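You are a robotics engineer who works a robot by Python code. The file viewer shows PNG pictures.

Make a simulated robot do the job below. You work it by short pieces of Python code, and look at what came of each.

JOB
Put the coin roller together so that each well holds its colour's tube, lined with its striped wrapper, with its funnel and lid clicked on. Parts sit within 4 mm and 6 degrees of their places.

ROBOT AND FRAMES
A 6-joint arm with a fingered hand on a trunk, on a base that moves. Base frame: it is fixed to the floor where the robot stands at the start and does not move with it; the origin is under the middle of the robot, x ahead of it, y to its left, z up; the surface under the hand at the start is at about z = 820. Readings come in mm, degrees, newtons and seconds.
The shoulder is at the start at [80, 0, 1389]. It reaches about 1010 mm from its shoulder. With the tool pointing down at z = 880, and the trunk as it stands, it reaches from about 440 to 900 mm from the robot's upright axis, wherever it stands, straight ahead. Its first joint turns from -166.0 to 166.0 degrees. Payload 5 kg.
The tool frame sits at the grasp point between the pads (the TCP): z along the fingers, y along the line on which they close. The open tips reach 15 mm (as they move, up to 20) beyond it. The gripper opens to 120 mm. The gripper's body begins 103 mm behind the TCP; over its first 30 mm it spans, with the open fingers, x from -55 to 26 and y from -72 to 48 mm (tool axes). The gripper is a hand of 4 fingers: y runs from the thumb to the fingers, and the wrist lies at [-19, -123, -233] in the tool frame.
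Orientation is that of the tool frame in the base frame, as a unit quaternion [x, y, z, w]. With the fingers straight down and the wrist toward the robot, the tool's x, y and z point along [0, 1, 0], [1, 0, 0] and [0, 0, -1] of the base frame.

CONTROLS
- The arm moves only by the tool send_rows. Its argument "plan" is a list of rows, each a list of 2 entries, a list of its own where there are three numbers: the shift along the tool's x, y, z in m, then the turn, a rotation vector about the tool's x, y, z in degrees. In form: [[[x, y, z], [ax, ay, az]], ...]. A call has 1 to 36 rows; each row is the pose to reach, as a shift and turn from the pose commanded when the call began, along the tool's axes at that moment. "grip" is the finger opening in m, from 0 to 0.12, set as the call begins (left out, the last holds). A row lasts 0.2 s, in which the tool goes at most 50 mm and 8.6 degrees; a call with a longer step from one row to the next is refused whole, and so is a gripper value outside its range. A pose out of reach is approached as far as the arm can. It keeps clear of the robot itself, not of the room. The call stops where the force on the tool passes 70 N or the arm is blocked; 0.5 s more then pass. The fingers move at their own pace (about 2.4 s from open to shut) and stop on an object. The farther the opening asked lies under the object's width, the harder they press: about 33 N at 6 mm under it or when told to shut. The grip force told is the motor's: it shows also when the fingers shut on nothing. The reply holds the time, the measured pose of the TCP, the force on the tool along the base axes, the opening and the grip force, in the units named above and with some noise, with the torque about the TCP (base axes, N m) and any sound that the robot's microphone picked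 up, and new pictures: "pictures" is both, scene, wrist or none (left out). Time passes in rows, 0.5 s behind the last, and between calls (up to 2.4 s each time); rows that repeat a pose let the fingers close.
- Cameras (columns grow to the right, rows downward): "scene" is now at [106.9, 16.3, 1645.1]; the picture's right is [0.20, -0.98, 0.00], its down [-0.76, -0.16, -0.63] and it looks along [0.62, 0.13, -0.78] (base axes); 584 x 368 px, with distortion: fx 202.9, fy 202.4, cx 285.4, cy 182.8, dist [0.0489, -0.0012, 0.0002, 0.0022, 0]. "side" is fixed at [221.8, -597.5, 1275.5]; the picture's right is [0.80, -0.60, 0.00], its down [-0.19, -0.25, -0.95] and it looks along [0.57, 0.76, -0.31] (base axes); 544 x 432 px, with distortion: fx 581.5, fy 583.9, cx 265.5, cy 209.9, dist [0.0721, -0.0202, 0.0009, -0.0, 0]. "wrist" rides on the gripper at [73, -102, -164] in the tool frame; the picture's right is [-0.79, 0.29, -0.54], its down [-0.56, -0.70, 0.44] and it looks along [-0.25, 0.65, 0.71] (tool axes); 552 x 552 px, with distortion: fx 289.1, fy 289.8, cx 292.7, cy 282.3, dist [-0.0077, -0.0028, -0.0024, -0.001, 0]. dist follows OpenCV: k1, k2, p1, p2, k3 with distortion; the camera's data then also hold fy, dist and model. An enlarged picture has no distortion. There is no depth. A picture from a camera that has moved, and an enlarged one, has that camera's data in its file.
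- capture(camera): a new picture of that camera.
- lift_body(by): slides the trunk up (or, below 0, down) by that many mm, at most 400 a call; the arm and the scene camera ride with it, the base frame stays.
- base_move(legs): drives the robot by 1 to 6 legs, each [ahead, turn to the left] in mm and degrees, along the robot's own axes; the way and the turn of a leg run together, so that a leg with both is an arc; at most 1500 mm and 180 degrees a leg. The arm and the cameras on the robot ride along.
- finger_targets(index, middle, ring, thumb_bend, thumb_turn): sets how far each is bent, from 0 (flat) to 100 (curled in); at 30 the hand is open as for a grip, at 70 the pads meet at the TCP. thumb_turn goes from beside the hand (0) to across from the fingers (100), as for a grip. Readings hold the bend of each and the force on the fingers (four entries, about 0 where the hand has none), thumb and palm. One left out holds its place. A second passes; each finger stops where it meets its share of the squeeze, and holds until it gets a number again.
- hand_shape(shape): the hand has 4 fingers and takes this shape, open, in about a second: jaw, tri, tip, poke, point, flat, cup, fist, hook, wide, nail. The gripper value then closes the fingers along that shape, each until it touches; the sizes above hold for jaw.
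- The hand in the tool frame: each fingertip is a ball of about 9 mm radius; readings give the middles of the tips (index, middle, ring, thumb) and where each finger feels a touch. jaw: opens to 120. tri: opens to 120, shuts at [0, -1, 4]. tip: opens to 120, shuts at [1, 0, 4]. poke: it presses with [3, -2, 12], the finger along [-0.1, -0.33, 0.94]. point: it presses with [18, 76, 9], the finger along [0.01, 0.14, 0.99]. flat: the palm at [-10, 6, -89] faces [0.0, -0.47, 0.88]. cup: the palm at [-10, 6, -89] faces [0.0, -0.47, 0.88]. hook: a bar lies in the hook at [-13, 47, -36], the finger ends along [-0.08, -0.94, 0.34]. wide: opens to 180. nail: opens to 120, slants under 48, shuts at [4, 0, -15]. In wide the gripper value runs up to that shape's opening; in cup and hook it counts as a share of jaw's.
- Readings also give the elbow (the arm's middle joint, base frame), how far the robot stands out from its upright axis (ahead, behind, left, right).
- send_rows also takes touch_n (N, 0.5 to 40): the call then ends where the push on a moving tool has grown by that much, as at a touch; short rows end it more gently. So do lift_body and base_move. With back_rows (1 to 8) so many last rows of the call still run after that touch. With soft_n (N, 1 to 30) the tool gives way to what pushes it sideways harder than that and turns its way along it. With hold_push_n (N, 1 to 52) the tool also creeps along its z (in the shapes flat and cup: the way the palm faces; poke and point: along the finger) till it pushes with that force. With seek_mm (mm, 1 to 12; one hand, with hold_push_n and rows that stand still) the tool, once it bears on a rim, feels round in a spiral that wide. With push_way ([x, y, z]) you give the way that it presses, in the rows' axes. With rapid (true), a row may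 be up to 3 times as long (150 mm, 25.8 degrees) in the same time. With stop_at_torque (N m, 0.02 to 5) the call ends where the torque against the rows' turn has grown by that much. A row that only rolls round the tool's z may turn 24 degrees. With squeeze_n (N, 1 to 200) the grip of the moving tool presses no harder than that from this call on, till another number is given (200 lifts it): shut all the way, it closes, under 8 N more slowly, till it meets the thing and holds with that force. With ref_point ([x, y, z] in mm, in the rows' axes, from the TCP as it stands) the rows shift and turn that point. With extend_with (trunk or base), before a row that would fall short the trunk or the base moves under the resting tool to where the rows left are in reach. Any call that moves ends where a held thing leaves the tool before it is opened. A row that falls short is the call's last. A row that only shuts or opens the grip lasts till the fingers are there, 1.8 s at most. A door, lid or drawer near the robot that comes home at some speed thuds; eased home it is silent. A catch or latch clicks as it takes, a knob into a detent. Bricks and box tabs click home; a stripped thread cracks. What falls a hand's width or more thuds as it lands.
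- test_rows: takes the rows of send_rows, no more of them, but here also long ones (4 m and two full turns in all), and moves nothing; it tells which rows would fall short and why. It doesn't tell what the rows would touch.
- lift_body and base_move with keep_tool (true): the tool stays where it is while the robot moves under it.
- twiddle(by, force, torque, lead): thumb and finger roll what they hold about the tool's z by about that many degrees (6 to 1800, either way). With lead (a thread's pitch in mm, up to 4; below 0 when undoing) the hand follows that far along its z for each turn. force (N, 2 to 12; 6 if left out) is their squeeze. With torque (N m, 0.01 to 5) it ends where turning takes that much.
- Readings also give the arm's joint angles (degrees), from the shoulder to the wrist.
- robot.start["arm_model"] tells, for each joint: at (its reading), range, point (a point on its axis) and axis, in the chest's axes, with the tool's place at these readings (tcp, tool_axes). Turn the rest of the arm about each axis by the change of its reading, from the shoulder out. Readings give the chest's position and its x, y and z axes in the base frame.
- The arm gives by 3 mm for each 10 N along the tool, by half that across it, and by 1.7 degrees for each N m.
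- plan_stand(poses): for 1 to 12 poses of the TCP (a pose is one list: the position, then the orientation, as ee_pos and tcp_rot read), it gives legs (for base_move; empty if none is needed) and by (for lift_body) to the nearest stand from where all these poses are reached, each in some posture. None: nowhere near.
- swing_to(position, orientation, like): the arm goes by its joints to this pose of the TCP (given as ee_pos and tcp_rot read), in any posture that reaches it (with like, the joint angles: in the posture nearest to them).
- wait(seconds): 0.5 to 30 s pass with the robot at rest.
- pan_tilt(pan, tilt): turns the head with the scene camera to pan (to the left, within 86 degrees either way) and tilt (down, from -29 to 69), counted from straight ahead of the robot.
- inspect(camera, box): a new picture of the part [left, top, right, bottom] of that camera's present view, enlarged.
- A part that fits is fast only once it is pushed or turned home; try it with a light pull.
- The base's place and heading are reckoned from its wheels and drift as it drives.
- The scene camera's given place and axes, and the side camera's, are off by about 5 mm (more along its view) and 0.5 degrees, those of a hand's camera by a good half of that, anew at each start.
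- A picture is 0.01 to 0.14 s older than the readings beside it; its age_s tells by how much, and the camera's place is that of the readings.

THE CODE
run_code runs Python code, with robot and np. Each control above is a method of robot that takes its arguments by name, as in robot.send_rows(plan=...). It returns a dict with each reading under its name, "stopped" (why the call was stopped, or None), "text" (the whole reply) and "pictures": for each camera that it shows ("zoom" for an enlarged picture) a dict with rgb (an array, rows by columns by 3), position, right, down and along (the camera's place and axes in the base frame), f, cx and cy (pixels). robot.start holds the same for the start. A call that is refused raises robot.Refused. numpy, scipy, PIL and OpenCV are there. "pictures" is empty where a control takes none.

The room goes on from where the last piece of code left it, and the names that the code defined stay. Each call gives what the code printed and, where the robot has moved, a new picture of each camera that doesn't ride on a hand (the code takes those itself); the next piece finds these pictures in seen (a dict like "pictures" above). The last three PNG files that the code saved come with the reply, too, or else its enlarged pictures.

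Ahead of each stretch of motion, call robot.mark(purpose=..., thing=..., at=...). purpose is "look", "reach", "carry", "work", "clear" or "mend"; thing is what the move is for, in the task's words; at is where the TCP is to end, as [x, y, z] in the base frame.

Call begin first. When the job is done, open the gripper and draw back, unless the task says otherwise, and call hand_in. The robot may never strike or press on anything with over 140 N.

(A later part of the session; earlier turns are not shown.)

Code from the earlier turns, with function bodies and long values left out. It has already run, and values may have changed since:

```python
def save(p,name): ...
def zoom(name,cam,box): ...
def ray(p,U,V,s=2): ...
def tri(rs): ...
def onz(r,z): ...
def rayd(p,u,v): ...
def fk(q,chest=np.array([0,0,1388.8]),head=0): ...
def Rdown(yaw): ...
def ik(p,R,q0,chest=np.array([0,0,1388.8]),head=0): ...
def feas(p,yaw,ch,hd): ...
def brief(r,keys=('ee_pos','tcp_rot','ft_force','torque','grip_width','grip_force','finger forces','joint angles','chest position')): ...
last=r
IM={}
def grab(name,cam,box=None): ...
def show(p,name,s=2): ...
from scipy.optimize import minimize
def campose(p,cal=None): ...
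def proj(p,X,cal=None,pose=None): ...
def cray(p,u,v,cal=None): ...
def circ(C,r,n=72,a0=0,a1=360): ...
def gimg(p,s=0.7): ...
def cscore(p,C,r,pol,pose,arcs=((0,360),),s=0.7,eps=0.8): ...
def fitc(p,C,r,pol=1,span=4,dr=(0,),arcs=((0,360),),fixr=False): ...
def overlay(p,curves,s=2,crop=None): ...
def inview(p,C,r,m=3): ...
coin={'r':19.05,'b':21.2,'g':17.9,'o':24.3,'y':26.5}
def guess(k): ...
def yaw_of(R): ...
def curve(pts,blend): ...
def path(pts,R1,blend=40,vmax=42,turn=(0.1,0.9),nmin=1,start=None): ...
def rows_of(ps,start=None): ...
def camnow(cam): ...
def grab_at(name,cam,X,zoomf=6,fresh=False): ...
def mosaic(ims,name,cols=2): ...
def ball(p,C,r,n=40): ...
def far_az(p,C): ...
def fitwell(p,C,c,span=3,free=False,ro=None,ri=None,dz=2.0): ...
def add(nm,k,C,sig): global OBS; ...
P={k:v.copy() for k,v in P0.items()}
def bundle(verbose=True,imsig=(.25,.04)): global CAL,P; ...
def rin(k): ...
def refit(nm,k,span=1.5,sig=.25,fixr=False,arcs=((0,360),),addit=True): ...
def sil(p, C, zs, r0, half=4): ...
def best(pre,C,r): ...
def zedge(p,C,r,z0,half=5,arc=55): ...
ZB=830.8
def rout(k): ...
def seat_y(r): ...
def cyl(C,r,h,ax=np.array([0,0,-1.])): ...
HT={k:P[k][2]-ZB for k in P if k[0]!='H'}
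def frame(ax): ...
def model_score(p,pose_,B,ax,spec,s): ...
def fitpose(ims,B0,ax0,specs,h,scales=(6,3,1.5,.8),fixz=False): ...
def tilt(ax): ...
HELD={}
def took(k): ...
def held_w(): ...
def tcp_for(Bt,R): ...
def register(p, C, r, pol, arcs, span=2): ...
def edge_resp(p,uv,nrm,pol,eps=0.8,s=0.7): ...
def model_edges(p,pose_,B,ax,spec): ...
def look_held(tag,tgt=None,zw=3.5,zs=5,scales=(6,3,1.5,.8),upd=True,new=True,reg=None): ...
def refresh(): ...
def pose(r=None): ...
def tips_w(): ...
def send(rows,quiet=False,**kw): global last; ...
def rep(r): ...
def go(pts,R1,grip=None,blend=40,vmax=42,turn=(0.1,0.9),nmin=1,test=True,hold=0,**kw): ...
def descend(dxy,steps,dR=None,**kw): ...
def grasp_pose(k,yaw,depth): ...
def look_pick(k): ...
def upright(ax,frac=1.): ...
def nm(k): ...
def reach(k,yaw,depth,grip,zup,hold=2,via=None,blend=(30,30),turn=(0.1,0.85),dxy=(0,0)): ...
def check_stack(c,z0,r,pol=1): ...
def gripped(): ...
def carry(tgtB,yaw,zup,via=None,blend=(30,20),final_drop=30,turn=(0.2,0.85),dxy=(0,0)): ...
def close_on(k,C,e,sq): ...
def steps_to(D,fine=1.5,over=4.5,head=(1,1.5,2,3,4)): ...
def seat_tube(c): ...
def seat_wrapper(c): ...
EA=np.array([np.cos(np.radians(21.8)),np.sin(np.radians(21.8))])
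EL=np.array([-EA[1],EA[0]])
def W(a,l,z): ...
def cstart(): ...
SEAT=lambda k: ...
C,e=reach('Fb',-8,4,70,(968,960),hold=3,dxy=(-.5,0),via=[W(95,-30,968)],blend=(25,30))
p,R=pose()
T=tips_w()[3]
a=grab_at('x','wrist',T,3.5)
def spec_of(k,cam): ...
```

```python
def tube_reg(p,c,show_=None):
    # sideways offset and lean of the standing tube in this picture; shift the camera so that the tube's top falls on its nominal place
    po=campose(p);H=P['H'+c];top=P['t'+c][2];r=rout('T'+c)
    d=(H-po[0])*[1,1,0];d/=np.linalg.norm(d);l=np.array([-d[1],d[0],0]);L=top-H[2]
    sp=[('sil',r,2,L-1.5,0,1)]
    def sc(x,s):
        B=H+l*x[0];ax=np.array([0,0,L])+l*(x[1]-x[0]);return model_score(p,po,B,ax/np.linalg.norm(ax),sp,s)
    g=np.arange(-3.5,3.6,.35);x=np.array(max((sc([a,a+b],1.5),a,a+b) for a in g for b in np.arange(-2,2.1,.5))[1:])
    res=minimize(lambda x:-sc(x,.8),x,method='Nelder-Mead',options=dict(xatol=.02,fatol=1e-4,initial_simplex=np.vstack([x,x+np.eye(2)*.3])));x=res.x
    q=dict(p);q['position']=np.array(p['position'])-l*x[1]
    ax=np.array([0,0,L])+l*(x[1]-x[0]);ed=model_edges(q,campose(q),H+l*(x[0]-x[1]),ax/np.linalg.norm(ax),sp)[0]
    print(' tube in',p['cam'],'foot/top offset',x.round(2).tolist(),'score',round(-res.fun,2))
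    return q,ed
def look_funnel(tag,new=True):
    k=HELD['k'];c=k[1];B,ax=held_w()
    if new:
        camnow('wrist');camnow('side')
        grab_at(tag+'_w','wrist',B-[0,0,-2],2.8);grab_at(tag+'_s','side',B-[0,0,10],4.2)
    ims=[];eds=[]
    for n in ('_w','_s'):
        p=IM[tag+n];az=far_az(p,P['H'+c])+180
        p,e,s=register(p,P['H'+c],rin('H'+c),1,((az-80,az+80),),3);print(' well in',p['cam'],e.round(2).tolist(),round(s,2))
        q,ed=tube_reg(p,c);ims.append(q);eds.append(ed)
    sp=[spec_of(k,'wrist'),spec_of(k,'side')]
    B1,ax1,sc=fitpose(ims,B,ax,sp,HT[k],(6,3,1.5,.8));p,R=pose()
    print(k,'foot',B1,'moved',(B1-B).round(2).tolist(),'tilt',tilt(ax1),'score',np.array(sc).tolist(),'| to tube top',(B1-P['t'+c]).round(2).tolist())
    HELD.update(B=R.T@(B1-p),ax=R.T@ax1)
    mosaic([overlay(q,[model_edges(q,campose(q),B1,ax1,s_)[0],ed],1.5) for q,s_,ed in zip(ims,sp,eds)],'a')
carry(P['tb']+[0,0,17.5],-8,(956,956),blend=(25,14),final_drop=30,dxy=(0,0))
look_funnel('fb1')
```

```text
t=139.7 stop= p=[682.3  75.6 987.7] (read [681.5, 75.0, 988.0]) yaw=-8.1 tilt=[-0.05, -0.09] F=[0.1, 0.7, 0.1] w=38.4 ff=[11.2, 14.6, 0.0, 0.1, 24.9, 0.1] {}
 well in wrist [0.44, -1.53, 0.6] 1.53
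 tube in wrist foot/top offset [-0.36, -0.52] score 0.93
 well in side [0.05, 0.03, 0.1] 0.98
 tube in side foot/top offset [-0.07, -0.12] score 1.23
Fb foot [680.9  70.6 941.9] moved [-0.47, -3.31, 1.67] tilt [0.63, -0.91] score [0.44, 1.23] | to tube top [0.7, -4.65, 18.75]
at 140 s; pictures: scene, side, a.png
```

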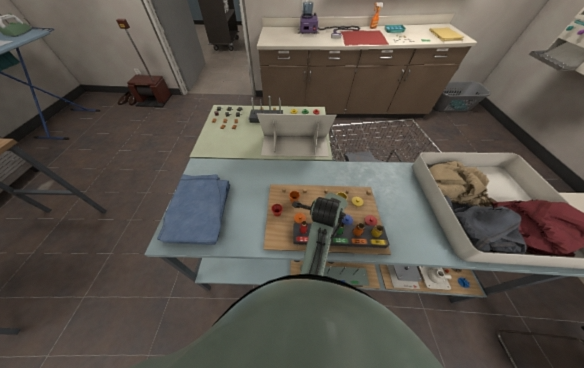

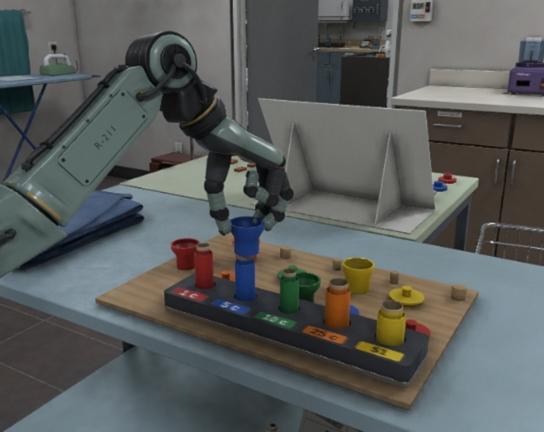

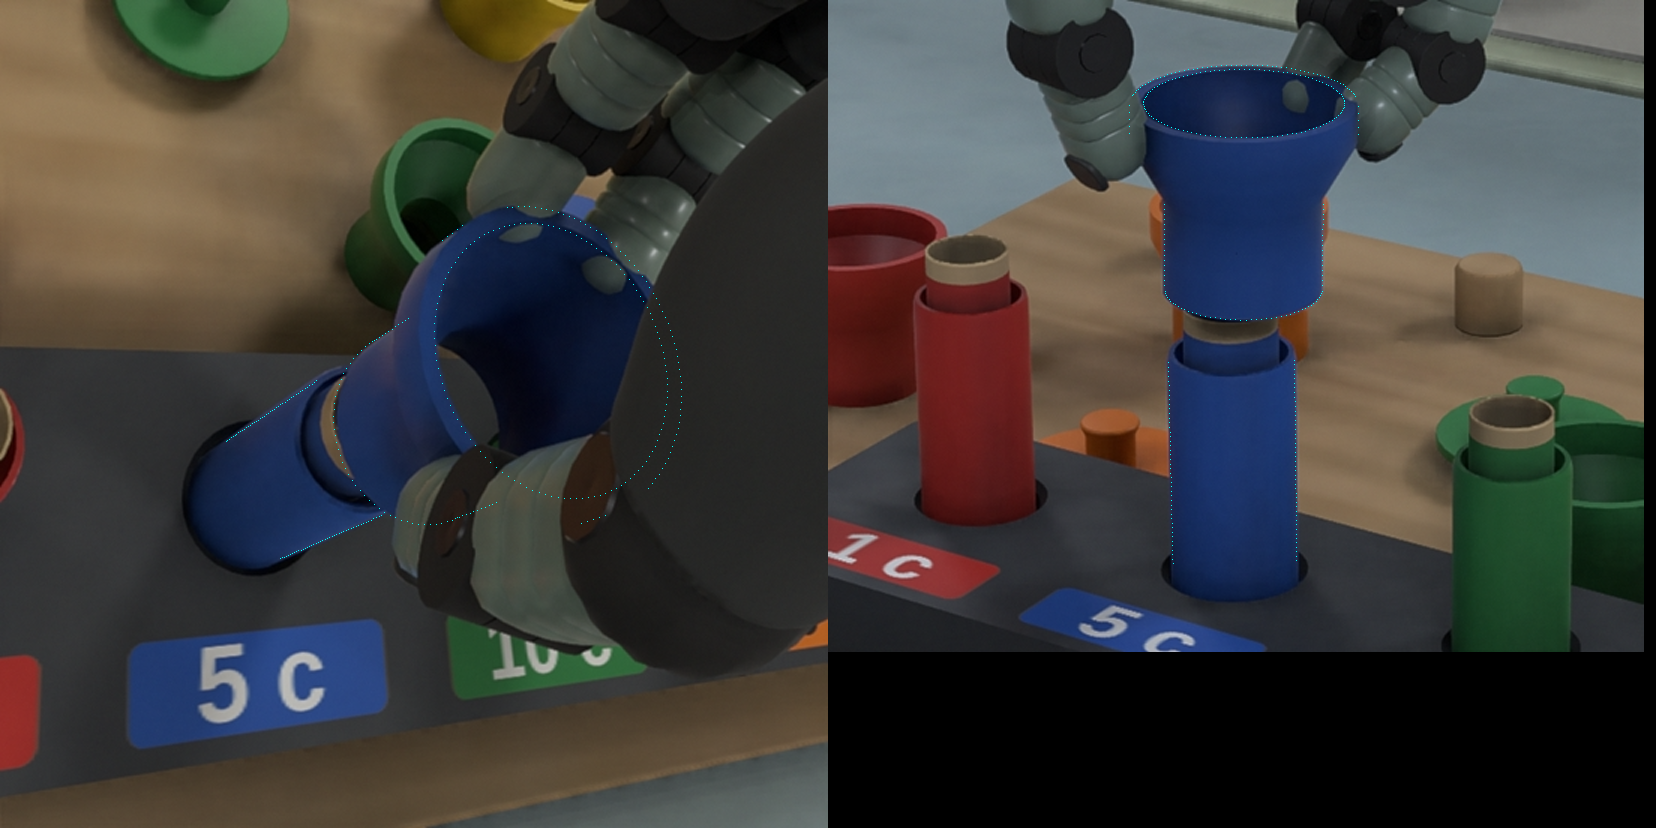

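```python
B,ax=held_w();d=(P['tb']-B)[:2]
r=descend(d,[.5,1,1.5,2.5,3.5,3.5,3,2]+[1.5]*12,dR=upright(ax),nlat=3,touch_n=4)
print(r['text'][:200]);print('foot below tube top',(P['tb'][2]-held_w()[0][2]).round(1))
look_funnel('fb2')
```

```text
t=142.4 stop=stopped in row 11: the force on the tool changed by as much  p=[681.5  82.  969.4] (read [680.9, 82.2, 971.6]) yaw=-8.1 tilt=[0.82, -0.87] F=[1.3, 0.9, 1.4] w=38.4 ff=[11.2, 14.8, 0.0, 0.1, 25.1, 0.0] {}
clock: 142.4
ee_pos: [680.9, 82.2, 971.6]
tcp_rot: [0.756, 0.655, 0.0, 0.01]
ft_force: [1.3, 0.9, 1.4]
torque: [0.01, -0.03, 0.03]
grip_width: 38.4
grip_force: 28.1
shape: tri
bend: [58.0, 57.0, 100.0
foot below tube top -0.5
 well in wrist [0.78, -0.85, 0.58] 1.53
 tube in wrist foot/top offset [-0.5, 0.58] score 0.74
 well in side [0.01, 0.07, 0.12] 0.92
 tube in side foot/top offset [-0.25, 0.02] score 1.21
Fb foot [679.9  76.3 925.9] moved [-0.94, -0.14, 2.2] tilt [-0.39, 0.6] score [0.51, 1.23] | to tube top [-0.35, 1.05, 2.72]
at 142 s; pictures: scene, side, a.png
```

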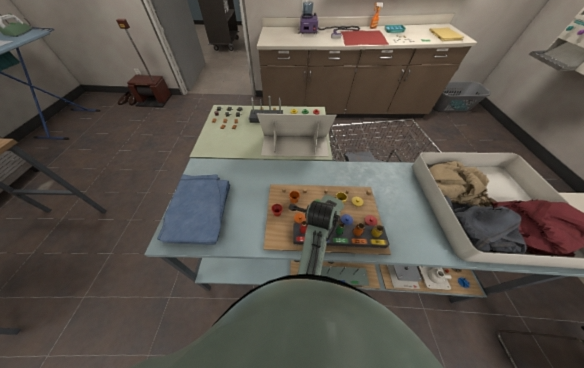

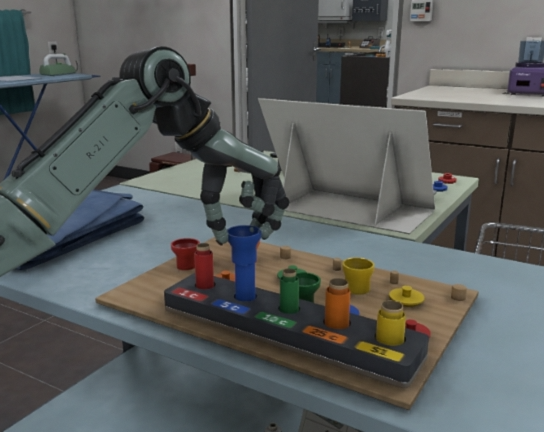

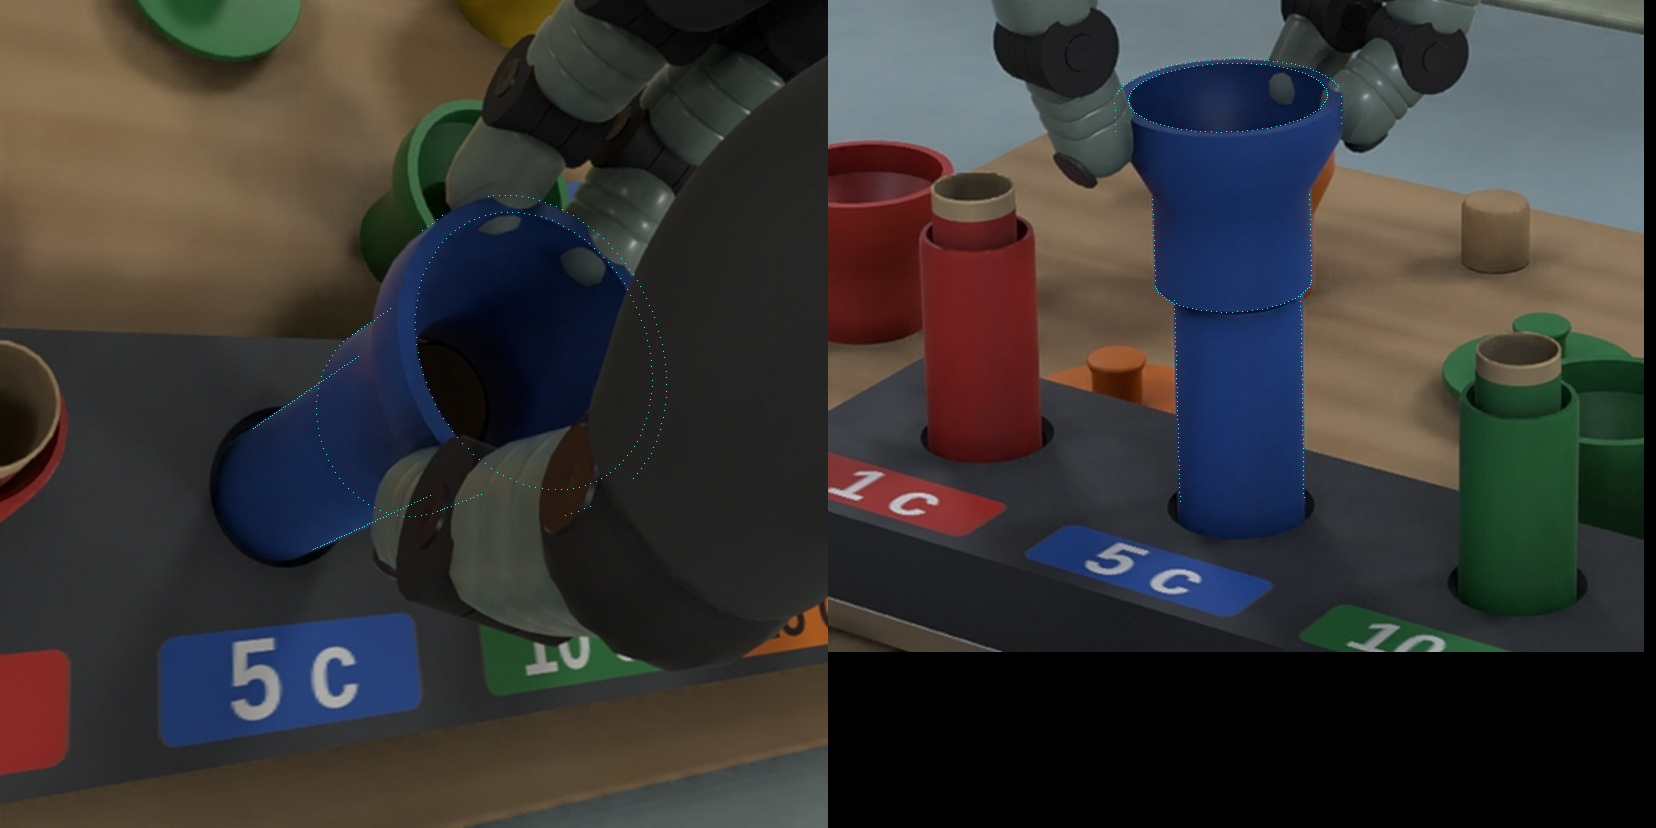

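```python
B,ax=held_w()
a=grab_at('x','wrist',B+ax*20,6);b=grab_at('y','side',B+ax*5,6)
def bright(p,g): 
    q=dict(p);q['rgb']=np.clip(255*(p['rgb']/255.*g)**.8,0,255).astype(np.uint8);return q
mosaic([overlay(bright(a,3),[],1.5),overlay(bright(b,1.5),[],1.5)],'a')
# throat of the free green funnel
p=IM['wg1_w'];C,r,s=fitc(p,P['Fg'],23.7,1,3,fixr=True);print(C-P['Fg'])
az=far_az(p,C);res=[]
for z in np.arange(836,864,.5):
    for rr in np.arange(8.5,14,.1):
        res.append((cscore(p,np.array([C[0],C[1],z]),rr,1,campose(p),((az-75,az+75),)),z,rr))
res=np.array(res)
for lo,hi in((836,850),(850,864)):
    m=res[(res[:,1]>=lo)&(res[:,1]<hi)];bst=m[np.argmax(m[:,0])];print('height',round(bst[1]-ZB,1),'r-coin/2',round(bst[2]-coin['g']/2,2),bst[0].round(2))
```

```text
[-1.1 -0.2  0. ]
height 10.2 r-coin/2 1.95 1.13
height 24.2 r-coin/2 2.05 1.24
at 142 s; pictures: a.png
```

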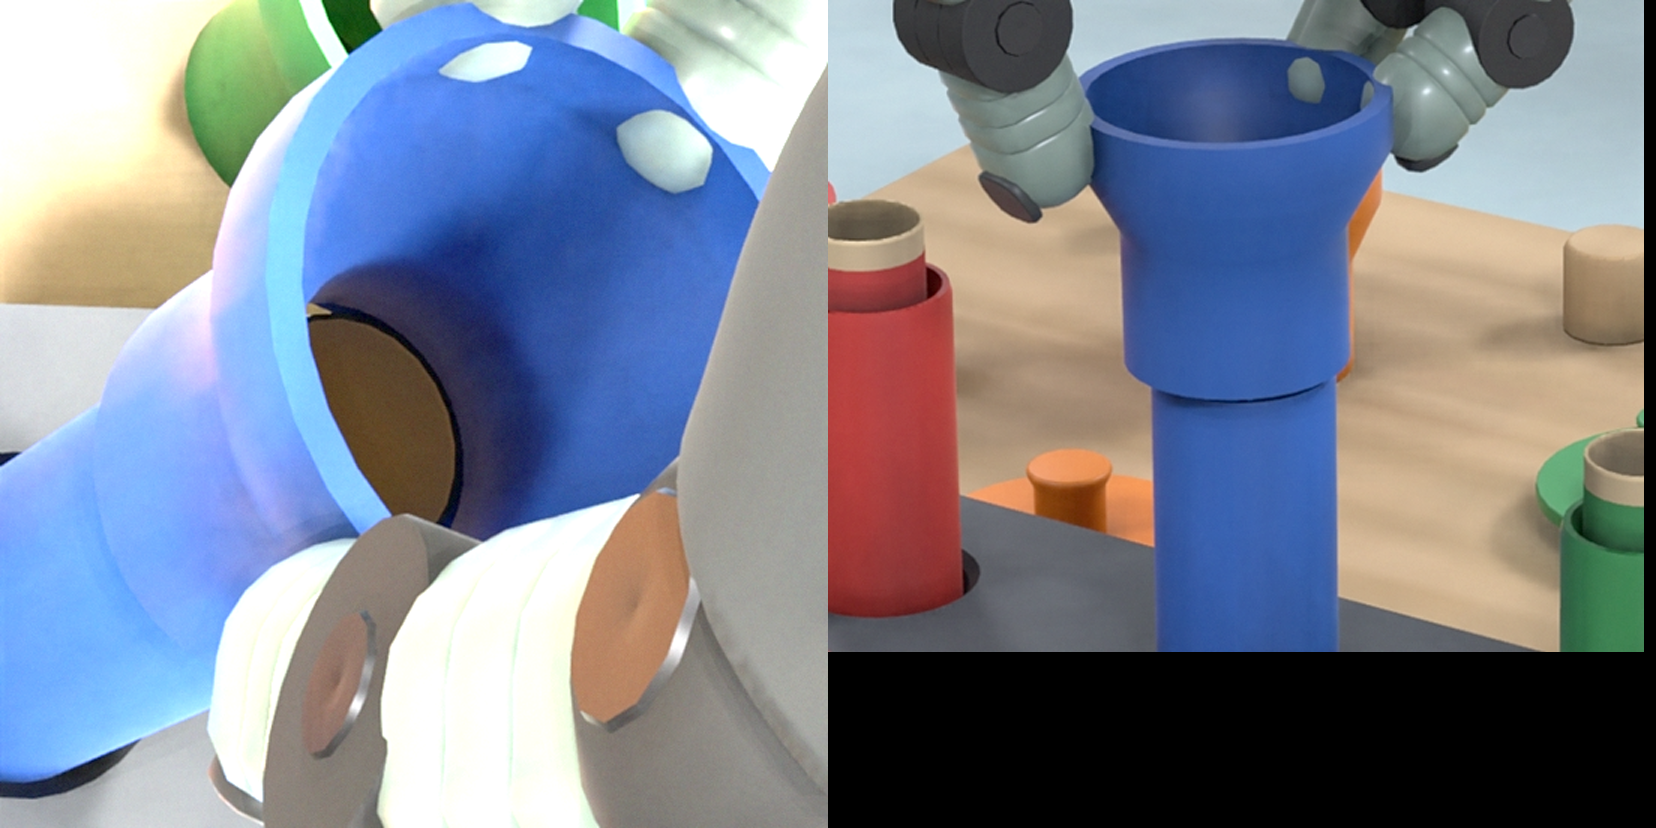

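```python
np.set_printoptions(precision=2)
def sil_off(p,c,r,z0,z1,pol=0,half=3.5):
    po=campose(p);H=P['H'+c];d=(H-po[0])*[1,1,0];d/=np.linalg.norm(d);l=np.array([-d[1],d[0],0])
    g=np.arange(-half,half,.05);s=[model_score(p,po,np.array([H[0],H[1],z0])+l*a,np.array([0,0,1.]),[('sil',r,0,z1-z0,pol,1)],.8) for a in g]
    return l[:2],g[np.argmax(s)],max(s)
def tops(c,ps,verbose=True):
    # wrapper top and tube top relative to the well, from pictures of two or more cameras
    H=P['H'+c];zt=P['t'+c][2];A=[];bw=[];bt=[];rays=[];ov=[]
    for p in ps:
        az=far_az(p,H)+180;q,e,s=register(p,H,rin('H'+c),1,((az-85,az+85),),3)
        C,r,s1=fitc(q,[H[0],H[1],zt+12.6],rin('W'+c),1,3,fixr=True)
        l,t,s2=sil_off(q,c,rout('T'+c),zt-12,zt-1)
        A.append(l);bw.append((C-H)[:2]@l);bt.append(t)
        if verbose: print(' ',c,p['cam'],'well reg',e,'wrapper',(C-H)[:2],round(s1,2),'tube side',round(t,2),round(s2,2))
        ov.append((q,C))
    w=np.linalg.lstsq(np.array(A),bw,rcond=None)[0];t=np.linalg.lstsq(np.array(A),bt,rcond=None)[0]
    print(c,'wrapper top',w,'tube top',t);return w,t,ov
w,t,ov=tops('b',[IM['fb_in'],IM['fb0_s']])
for n in ['fb1','fb2']:
    for cam in ['_w','_s']:
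        p=IM[n+cam];H=P['Hb'];az=far_az(p,H)+180;q,e,s=register(p,H,rin('Hb'),1,((az-85,az+85),),3)
        print(n,cam,'tube',sil_off(q,'b',rout('Tb'),885,912),'skirt',sil_off(q,'b',coin['b']/2+8.3,(942 if n=='fb1' else 926)+1,(942 if n=='fb1' else 926)+14,half=6)[1:])
p=IM['x'];B,ax=held_w()
for h,r,pol in((47.3,23.7,1),(10.2,12.6,1),(10.0,10.6,-1)):
    az=far_az(p,B);arcs=((az+20,az+200),) if h>40 else ((az-60,az+75),)
    C,_,s=fitc(p,B+ax*h,r,pol,2.5,arcs=arcs,fixr=True);print(h,r,C-(B+ax*h),round(s,2))
```

```text
b scene well reg [ 0.46 -0.07  0.23] wrapper [0.65 0.57] 1.88 tube side -1.65 1.0
  b side well reg [0.04 0.1  0.21] wrapper [0.82 1.  ] 1.3 tube side -0.25 1.09
b wrapper top [0.53 0.57] tube top [-0.84 -1.69]
fb1 _w tube (array([0.68, 0.73]), np.float64(-0.6000000000000103), np.float64(0.7880324824855399)) skirt (np.float64(-4.050000000000007), np.float64(0.9543549424976971))
fb1 _s tube (array([-0.83,  0.56]), np.float64(-0.10000000000001208), np.float64(1.4117618505954532)) skirt (np.float64(-3.3500000000000094), np.float64(1.3228352148042672))
fb2 _w tube (array([0.71, 0.71]), np.float64(-0.5000000000000107), np.float64(0.5438845127029959)) skirt (np.float64(1.2499999999999742), np.float64(0.5783278214271318))
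fb2 _s tube (array([-0.83,  0.56]), np.float64(-0.10000000000001208), np.float64(1.400199874869581)) skirt (np.float64(0.9499999999999753), np.float64(1.4012191401735898))
47.3 23.7 [-0.7   1.55  0.  ] 1.03
10.2 12.6 [-0.58  1.12  0.  ] 1.2
10.0 10.6 [0.45 0.04 0.  ] 1.46
at 142 s; pictures: none, as the robot has not moved
```

```python
robot.mark(purpose='work',thing='blue funnel',at=[681,80,960])
def micro(pts,**kw):
    st=cstart();return send(rows_of([(st[0]+np.array(q,float),st[1]) for q in pts],st),**kw)
r=micro([[0.1,-.3,1.0],[.5,-1.6,1.0],[.5,-1.6,0],[.5,-1.6,-1],[.3,-1.8,-2]]+[[0,-2.0,-2-1.3*i] for i in range(1,11)],touch_n=4)
print('foot below tube top',(P['tb'][2]-held_w()[0][2]).round(1))
look_funnel('fb3')
```

```text
t=146.1 stop=stopped in row 15: the force on the tool changed by as much  p=[681.4   81.1  959.31] (read [681.2, 80.5, 959.2]) yaw=-8.0 tilt=[0.88, -0.93] F=[0.4, 0.2, 1.5] w=38.9 ff=[13.1, 16.2, 0.0, 0.0, 26.5, 0.0] {'heard': 'snap'}
foot below tube top 7.4
 well in wrist [-0.38, -1.46, 0.4] 1.54
 tube in wrist foot/top offset [-0.5, 0.76] score 0.59
 well in side [0.06, 0.03, 0.11] 0.98
 tube in side foot/top offset [0.19, 0.66] score 0.96
Fb foot [679.81  74.43 914.12] moved [0.0, -0.85, -1.64] tilt [-0.41, -0.21] score [0.45, 1.2] | to tube top [-0.41, -0.81, -9.02]
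at 146 s; pictures: scene, side, a.png
```

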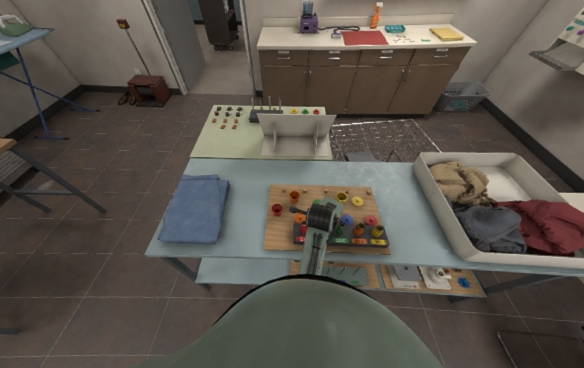

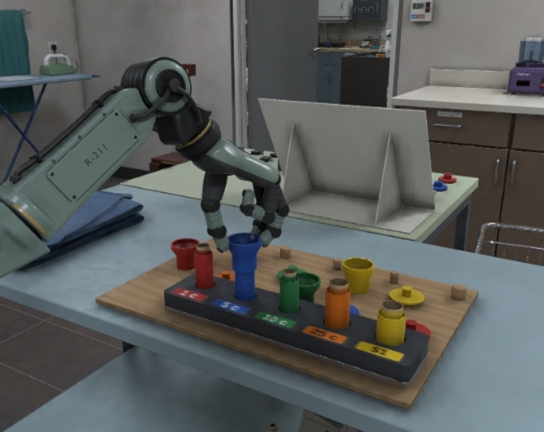

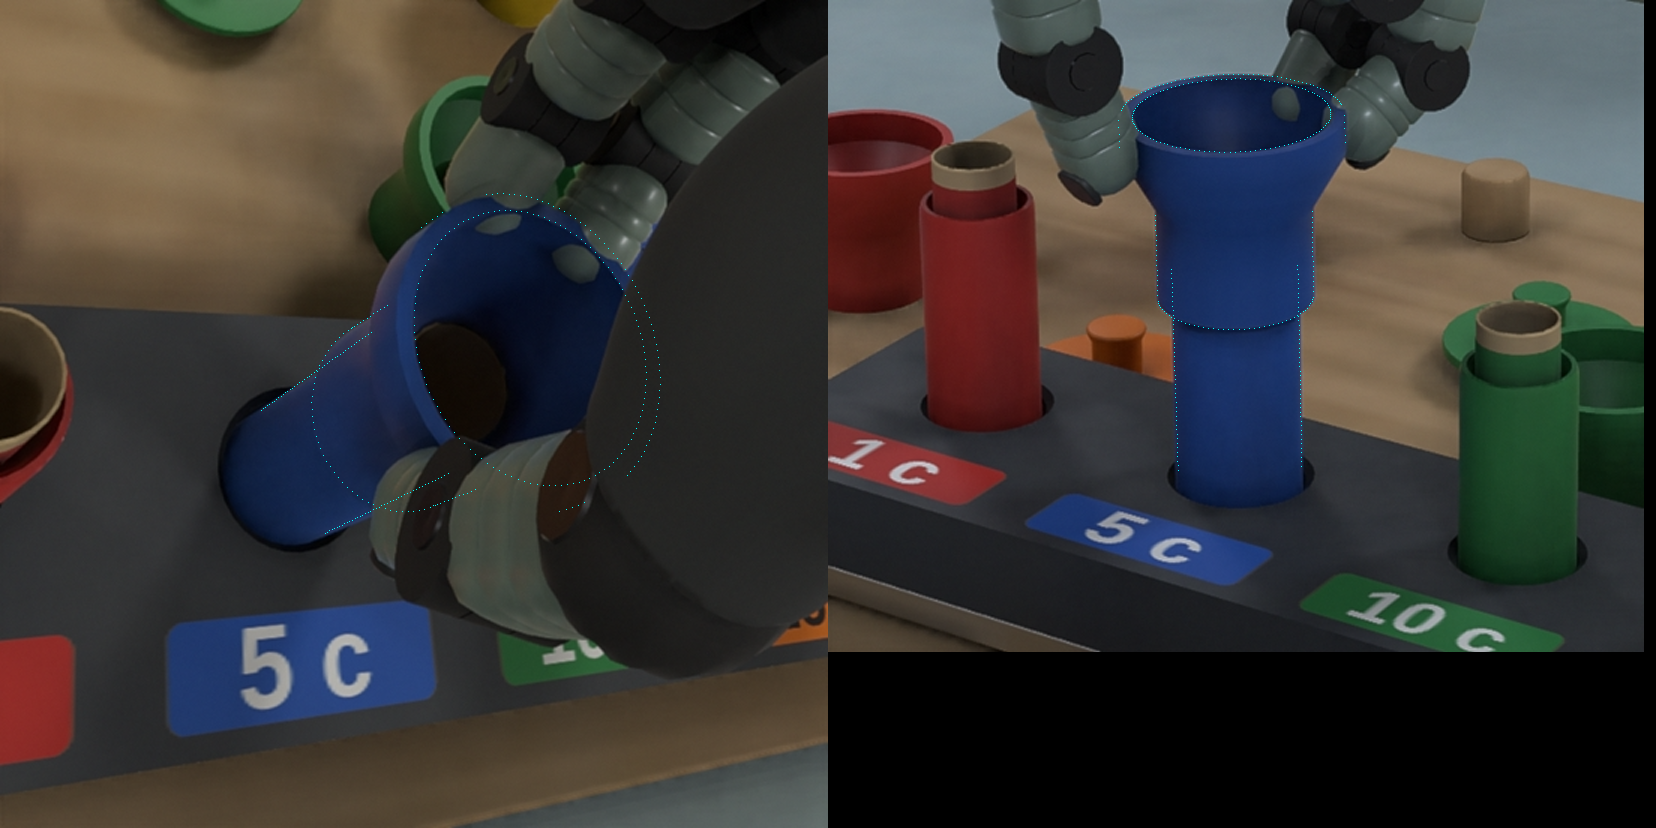

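```python
def funnel_z(c,z0):
    camnow('side');H=P['H'+c];p=grab_at('chk','side',[H[0],H[1],z0-30],4.5)
    az=far_az(p,H)+180;r=coin[c]/2+8.3
    l,off,_=sil_off(p,c,r,z0-45,z0-27);C=np.array([*(H[:2]+l*off),0])
    zs=np.arange(z0-47.3-6,z0-47.3+6,.1);po=campose(p)
    s=[cscore(p,C+[0,0,z],r,0,po,((az-70,az+70),)) for z in zs];zf=zs[np.argmax(s)]
    zs=np.arange(z0-6,z0+6,.1);s=[cscore(p,C+[0,0,z],23.7,1,po) for z in zs];zt=zs[np.argmax(s)]
    print(c,'funnel foot z',round(zf,1),'(',round(zf-P['t'+c][2],1),'from tube top ) rim z',round(zt,1),'side offset',round(off,2));return zf,zt,p
def wrapper_in_throat(c):
    B,ax=held_w();p=grab_at('thr','wrist',B+ax*25,6,fresh=True);az=far_az(p,B)
    C,_,s=fitc(p,B+ax*47.3,23.7,1,2.5,arcs=((az+20,az+200),),fixr=True)
    hs=np.arange(14,30,.1);po=campose(p)
    s=[cscore(p,C-ax*(47.3-h),coin[c]/2+.8,0,po,((az-55,az+70),),1.2,1.2) for h in hs]
    print(' wrapper top above funnel foot',round(hs[np.argmax(s)],1),round(max(s),2));return p
z=P['tb'][2]+37.5
funnel_z('b',z);p0=wrapper_in_throat('b')
r=micro([[0,0,-.8*i] for i in range(1,9)],touch_n=9)
funnel_z('b',z);p1=wrapper_in_throat('b')
r=micro([[0,0,1.2*i] for i in range(1,5)],touch_n=4)
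_,_,ps=funnel_z('b',z+2);p2=wrapper_in_throat('b')
mosaic([bright(p,3)['rgb'] for p in (p0,p1,p2)],'a',3)
```

```text
b funnel foot z 913.5 ( -9.6 from tube top ) rim z 961.0 side offset 0.6
 wrapper top above funnel foot 21.7 1.27
t=148.3 stop=stopped in row 8: the force on the tool changed by as much a p=[680.26  79.78 958.96] (read [680.7, 79.7, 960.0]) yaw=-8.2 tilt=[0.73, -0.93] F=[0.0, 0.8, 3.0] w=39.0 ff=[14.0, 15.7, 0.0, 0.0, 26.2, 0.1] {}
b funnel foot z 913.7 ( -9.4 from tube top ) rim z 961.2 side offset 0.4
 wrapper top above funnel foot 21.9 1.24
t=149.7 stop= p=[681.05  79.7  962.66] (read [680.4, 80.5, 961.9]) yaw=-8.1 tilt=[0.82, -0.9] F=[0.6, -0.3, -0.6] w=39.0 ff=[13.1, 17.2, 0.0, 0.1, 26.6, 0.1] {}
b funnel foot z 916.6 ( -6.5 from tube top ) rim z 964.1 side offset 1.0
 wrapper top above funnel foot 21.7 1.35
at 150 s; pictures: scene, side, a.png
```

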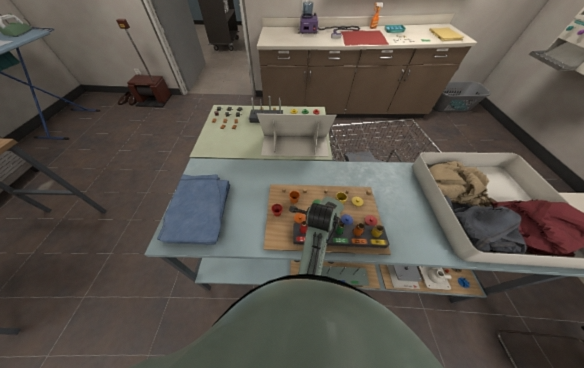

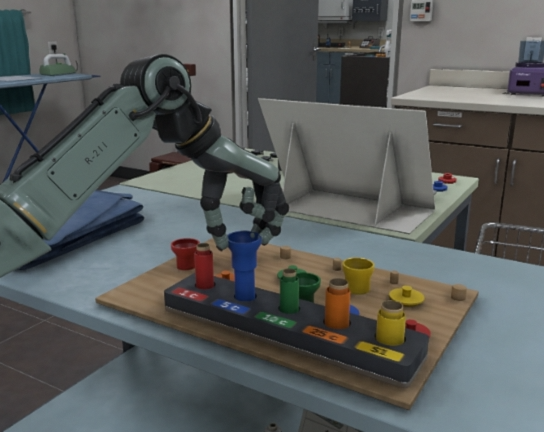

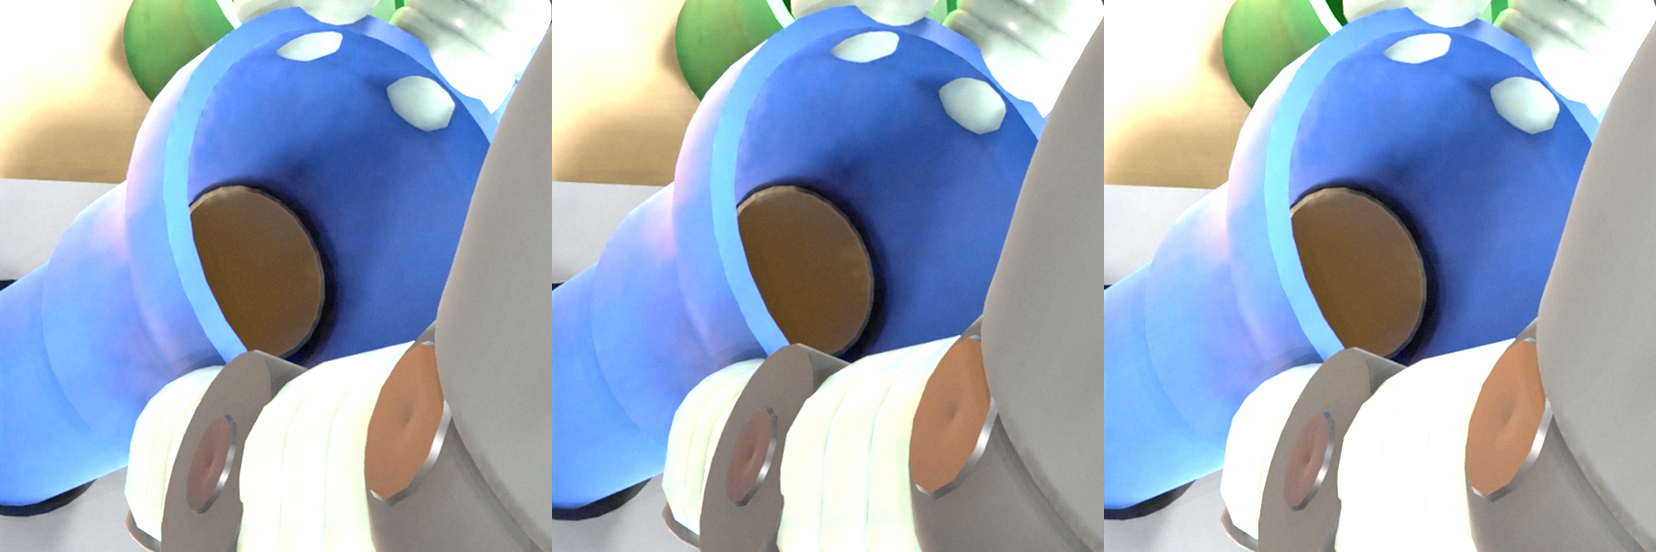

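```python
np.set_printoptions(precision=1)
r=micro([[0,0,-1.2*i] for i in range(1,6)],touch_n=3)
zf,zt,_=funnel_z('b',P['tb'][2]+37.5);P['fb']=np.array([*P['Hb'][:2],961.0])
assert zt<961.8
C,e=reach('Fg',72,4.3,66,(1000,995),hold=3,dxy=(-.5,0),blend=(18,25),turn=(.1,.62))
print(last.get('touch'));funnel_z('b',961)
```

```text
t=151.4 stop=stopped in row 5: the force on the tool changed by as much a p=[680.9  80.8 959.2] (read [680.6, 79.6, 959.8]) yaw=-8.1 tilt=[0.88, -0.8] F=[1.4, -0.1, 0.7] w=37.8 ff=[11.6, 17.7, 0.0, 0.1, 26.7, 0.1] {}
b funnel foot z 913.5 ( -9.6 from tube top ) rim z 961.0 side offset 0.35
t=159.1 stop= p=[772.4  46.7 877.6] (read [773.1, 46.5, 878.6]) yaw=71.9 tilt=[0.08, 0.02] F=[-0.3, 0.2, -0.9] w=66.0 ff=[0.0, 0.0, 0.0, 0.1, 0.0, 0.1] {}
Fg seen at [774.1  48.2 878. ] vs map [-1.2  1.2] score 0.59 hand should shift [0.3 1.3] tip depth [4.7 5.5 2.7]
None
b funnel foot z 913.9 ( -9.2 from tube top ) rim z 961.4 side offset 0.35
at 159 s; pictures: scene, side, a.png
```

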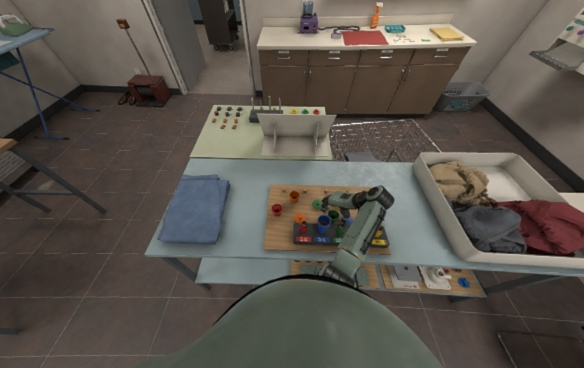

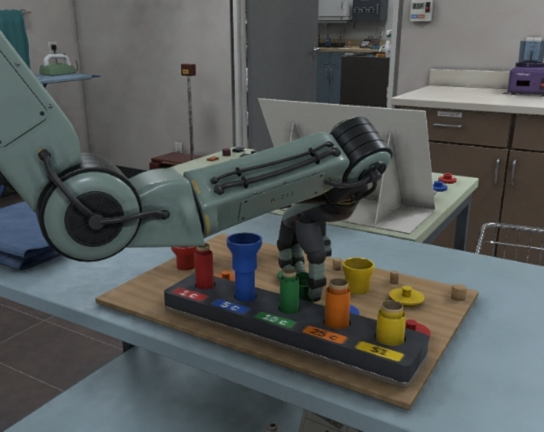

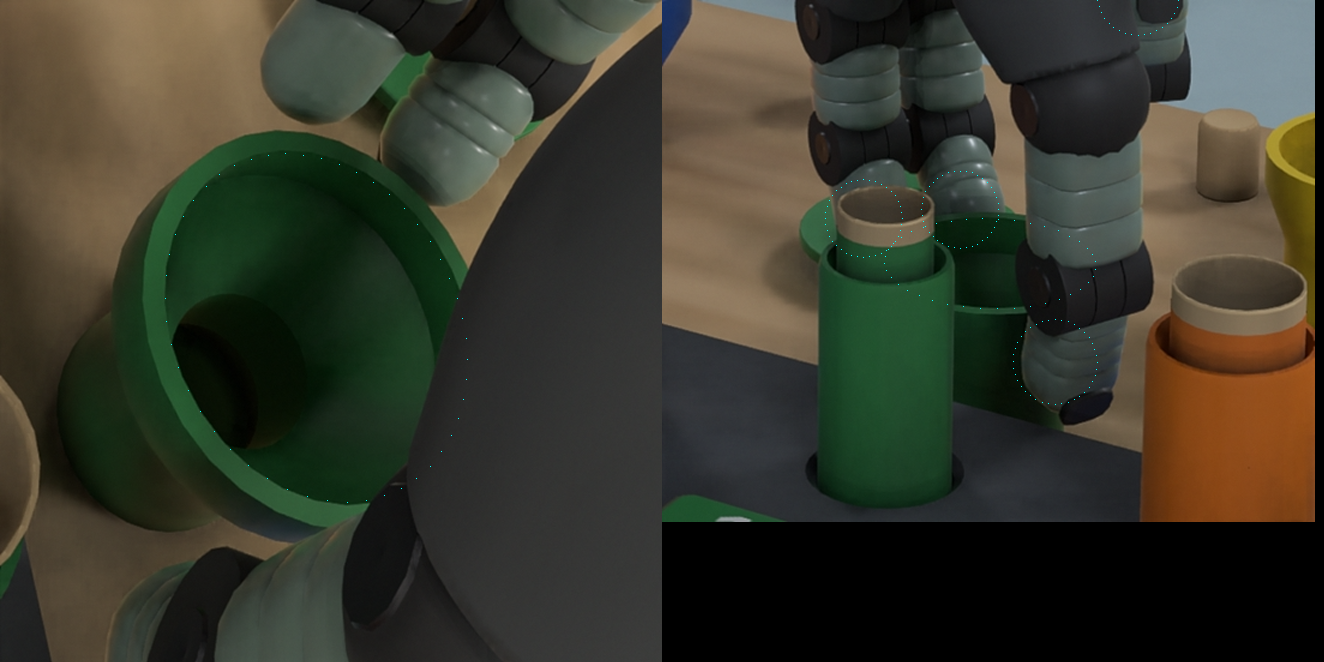

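```python
def wrapper_top(c,ps):
    H=P['H'+c];zt=P['t'+c][2];rs=[]
    for p in ps:
        az=far_az(p,H)+180;q,e,s=register(p,H,rin('H'+c),1,((az-85,az+85),),3)
        C,r,s1=fitc(q,[H[0],H[1],zt+12.6],rin('W'+c),1,3,fixr=True);o=campose(q)[0];rs.append((o,(C-o)/np.linalg.norm(C-o)))
        print('  wrapper in',p['cam'],(C-H)[:2].round(2).tolist(),round(s1,2),'reg',e.round(2).tolist())
    X,e=tri(rs);print(c,'wrapper top',(X-P['t'+c]).round(2).tolist(),np.round(e,2).tolist());WT[c]=(X-H)[:2];return X
WT={}
camnow('side');wrapper_top('g',[IM['fb_in'],grab_at('x','side',P['tg']-[0,0,18],6)])
def look_funnel(tag,new=True):
    k=HELD['k'];c=k[1];B,ax=held_w();H=P['H'+c];zt=P['t'+c][2]
    if new:
        camnow('wrist');camnow('side')
        grab_at(tag+'_w','wrist',B+[0,0,2],2.8);grab_at(tag+'_s','side',B-[0,0,10],4.2)
    ims=[];A=[];bt=[];bs=[]
    for n in ('_w','_s'):
        p=IM[tag+n];az=far_az(p,H)+180
        q,e,s=register(p,H,rin('H'+c),1,((az-80,az+80),),3);ims.append(q)
        zmax=min(zt-1,B[2]-(12 if n=='_w' else 3))
        l,t,s2=sil_off(q,c,rout('T'+c),max(H[2]+3,zmax-22),zmax);A.append(l);bt.append(t)
        print(' ',p['cam'],'well reg',e.round(2).tolist(),round(s,2),'tube side',round(t,2),round(s2,2))
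    sp=[spec_of(k,'wrist'),spec_of(k,'side')]
    B1,ax1,sc=fitpose(ims,B,ax,sp,HT[k],(6,3,1.5,.8));p,R=pose()
    TT[c]=np.linalg.solve(np.array(A),bt)
    for q in ims: bs.append(sil_off(q,c,coin[c]/2+8.3,B1[2]+.5,B1[2]+14,half=7)[1])
    print(k,'foot to well',(B1-H)[:2].round(2).tolist(),'by skirt',np.linalg.solve(np.array(A),bs).round(2).tolist(),'above tube top',round(B1[2]-zt,2),'tilt',tilt(ax1),'score',np.array(sc).tolist(),'| tube top',TT[c].round(2).tolist(),'wrapper',WT[c].round(2).tolist())
    HELD.update(B=R.T@(B1-p),ax=R.T@ax1)
    mosaic([overlay(q,[model_edges(q,campose(q),B1,ax1,s_)[0],model_edges(q,campose(q),np.array([*(H[:2]+TT[c]),zt-30]),np.array([0,0,1.]),[('sil',rout('T'+c),0,25,0,1)])[0]],1.5) for q,s_ in zip(ims,sp)],'a')
TT={}
def close_funnel(k,C,e,sq=18):
    close_on(k,C,e,sq);gripped();p,R=pose();HELD['B']=np.array([-3.,0,p[2]-ZB-1]);print('tip depth',P[k][2]-tips_w()[[0,1,3],2])
close_funnel('Fg',C,e)
carry(P['tg']+[0,0,17.5],21.7,(946,946),blend=(25,14),final_drop=27,turn=(.25,.9),dxy=(0,1))
look_funnel('fg1')
```

```text
wrapper in scene [-0.13, 0.35] 1.71 reg [0.33, -0.31, 0.2]
  wrapper in side [-0.11, 0.14] 1.31 reg [0.09, 0.03, 0.16]
g wrapper top [-0.01, 0.33, 12.48] [0.05, 0.05]
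t=160.4 stop= p=[772.3  46.6 877.6] (read [773.0, 46.3, 878.6]) yaw=71.9 tilt=[0.08, 0.02] F=[0.8, -0.5, -0.5] w=45.6 ff=[5.6, 6.2, 0.0, 0.0, 11.7, 0.0] {'mean force': [0.07, 0.1, 0.22]}
 tips [[11.3, 29.0, 4.3], [-11.1, 30.5, 5.0], [-32.3, -8.4, -68.5], [0.3, -35.3, 3.1]] touch [[9.2, 23.5, 5.6], [-10.4, 23.6, 5.5], None, [-1.0, -27.4, 2.1]]
tip depth [4.7 5.3 3.5]
t=163.9 stop= p=[708.8   6.  976.6] (read [709.7, 5.3, 976.4]) yaw=21.5 tilt=[-0.21, -0.26] F=[-0.3, 0.3, -0.5] w=43.9 ff=[8.0, 8.8, 0.0, 0.0, 16.8, 0.1] {}
  wrist well reg [0.89, -1.22, 0.54] 1.59 tube side 0.7 0.68
  side well reg [0.05, -0.01, 0.04] 1.18 tube side -0.1 1.28
Fg foot to well [3.6, 4.28] by skirt [4.53, 5.7] above tube top 15.4 tilt [-1.52, 0.03] score [0.35, 0.93] | tube top [0.59, 0.57] wrapper [-0.01, 0.33]
at 164 s; pictures: scene, side, a.png
```

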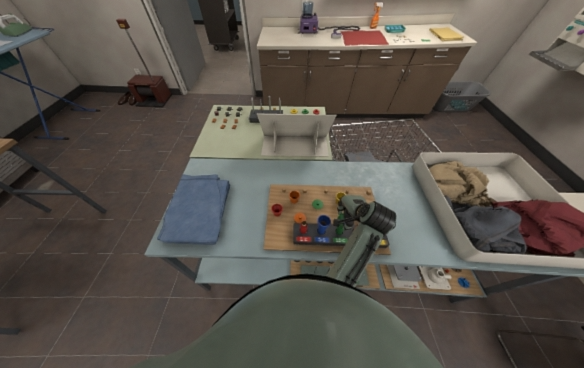

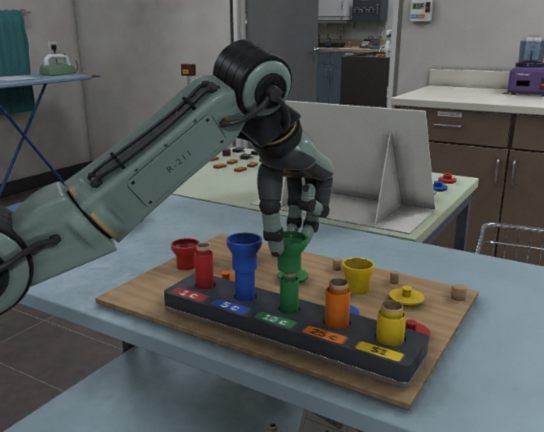

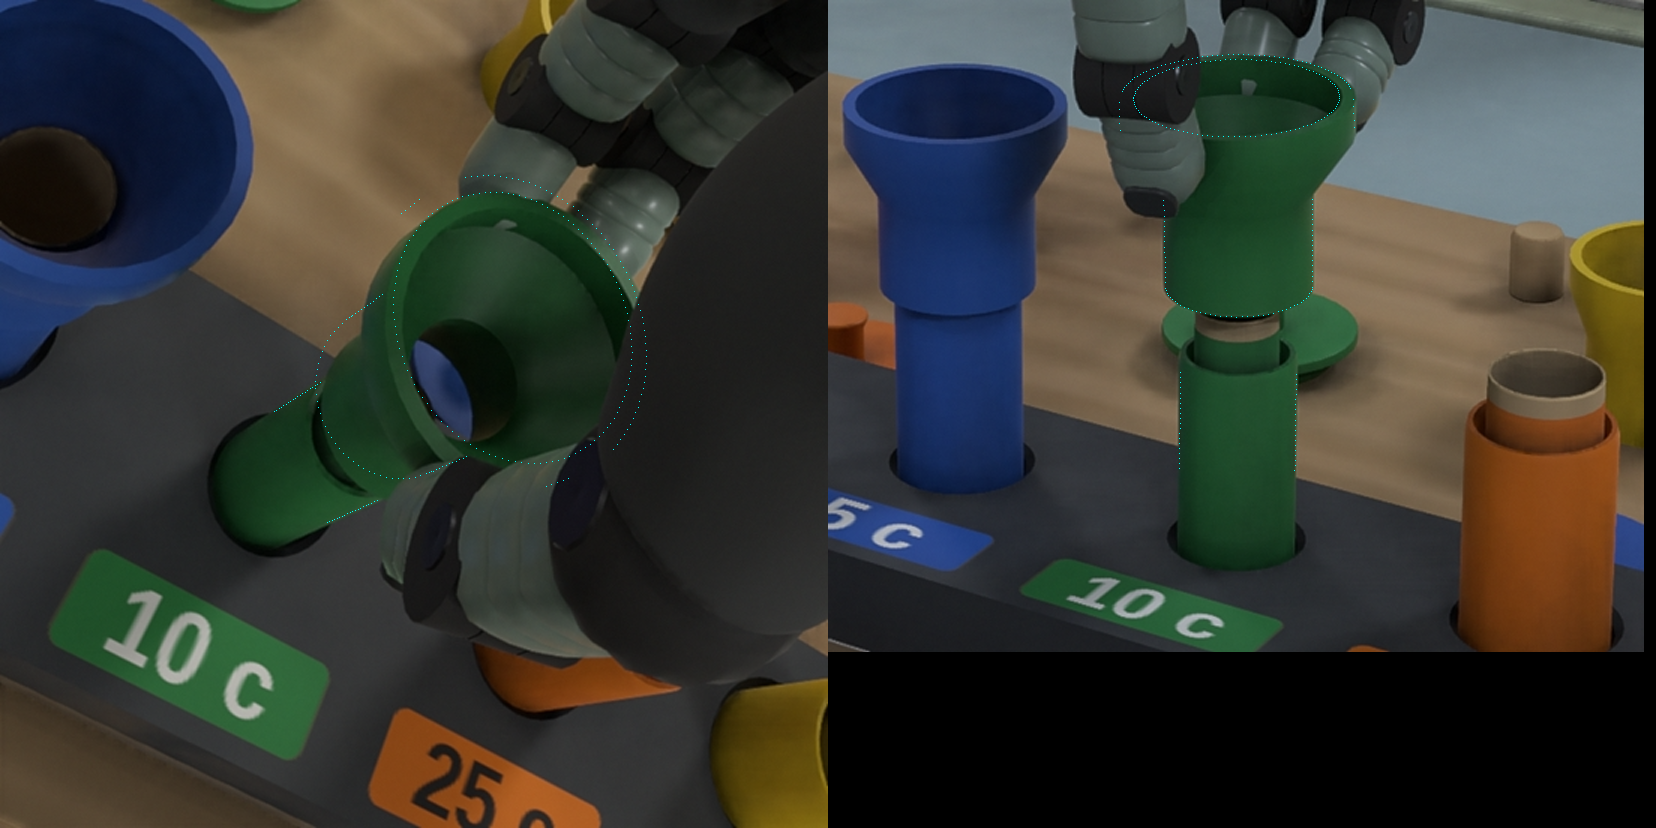

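```python
_fitpose=fitpose
def fitpose(ims,B0,ax0,specs,h,scales=None,fixz=False):
    poses=[campose(p) for p in ims];cand=[]
    for dx in np.arange(-6,6.1,1.):
        for dy in np.arange(-6,6.1,1.):
            for dz in (-3,-1.5,0,1.5,3):
                B=B0+[dx,dy,dz];cand.append((sum(model_score(p,q,B,ax0,sp,2.) for p,q,sp in zip(ims,poses,specs)),dx,dy,dz))
    cand.sort(reverse=True);starts=[]
    for c in cand:
        if all(np.linalg.norm(np.array(c[1:])-s)>2.2 for s in starts): starts.append(np.array(c[1:]))
        if len(starts)==4: break
    out=[_fitpose(ims,B0+s,ax0,specs,h,(2.,.8)) for s in starts]
    return max(out,key=lambda o:sum(o[2]))
_spec=spec_of
def spec_of(k,cam):
    sp=_spec(k,cam)
    if k[0]=='F' and cam=='wrist': sp=sp+[('arc',coin[k[1]]/2+2,10.2,125,235,0,1.5),('arc',coin[k[1]]/2+2,24.2,110,250,0,.7),('arc',26.9,HT[k],-70,70,0,.5)]
    return sp
p,R=pose();HELD.update(B=np.array([-3.,0,47]),ax=np.array([0,0,-1.]))
look_funnel('fg1',new=False)
```

```text
wrist well reg [0.89, -1.22, 0.54] 1.59 tube side 0.7 0.68
  side well reg [0.05, -0.01, 0.04] 1.18 tube side -0.1 1.28
Fg foot to well [0.69, 0.75] by skirt [4.41, 5.63] above tube top 17.23 tilt [-0.77, 0.32] score [0.58, 0.99] | tube top [0.59, 0.57] wrapper [-0.01, 0.33]
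at 164 s; pictures: a.png
```

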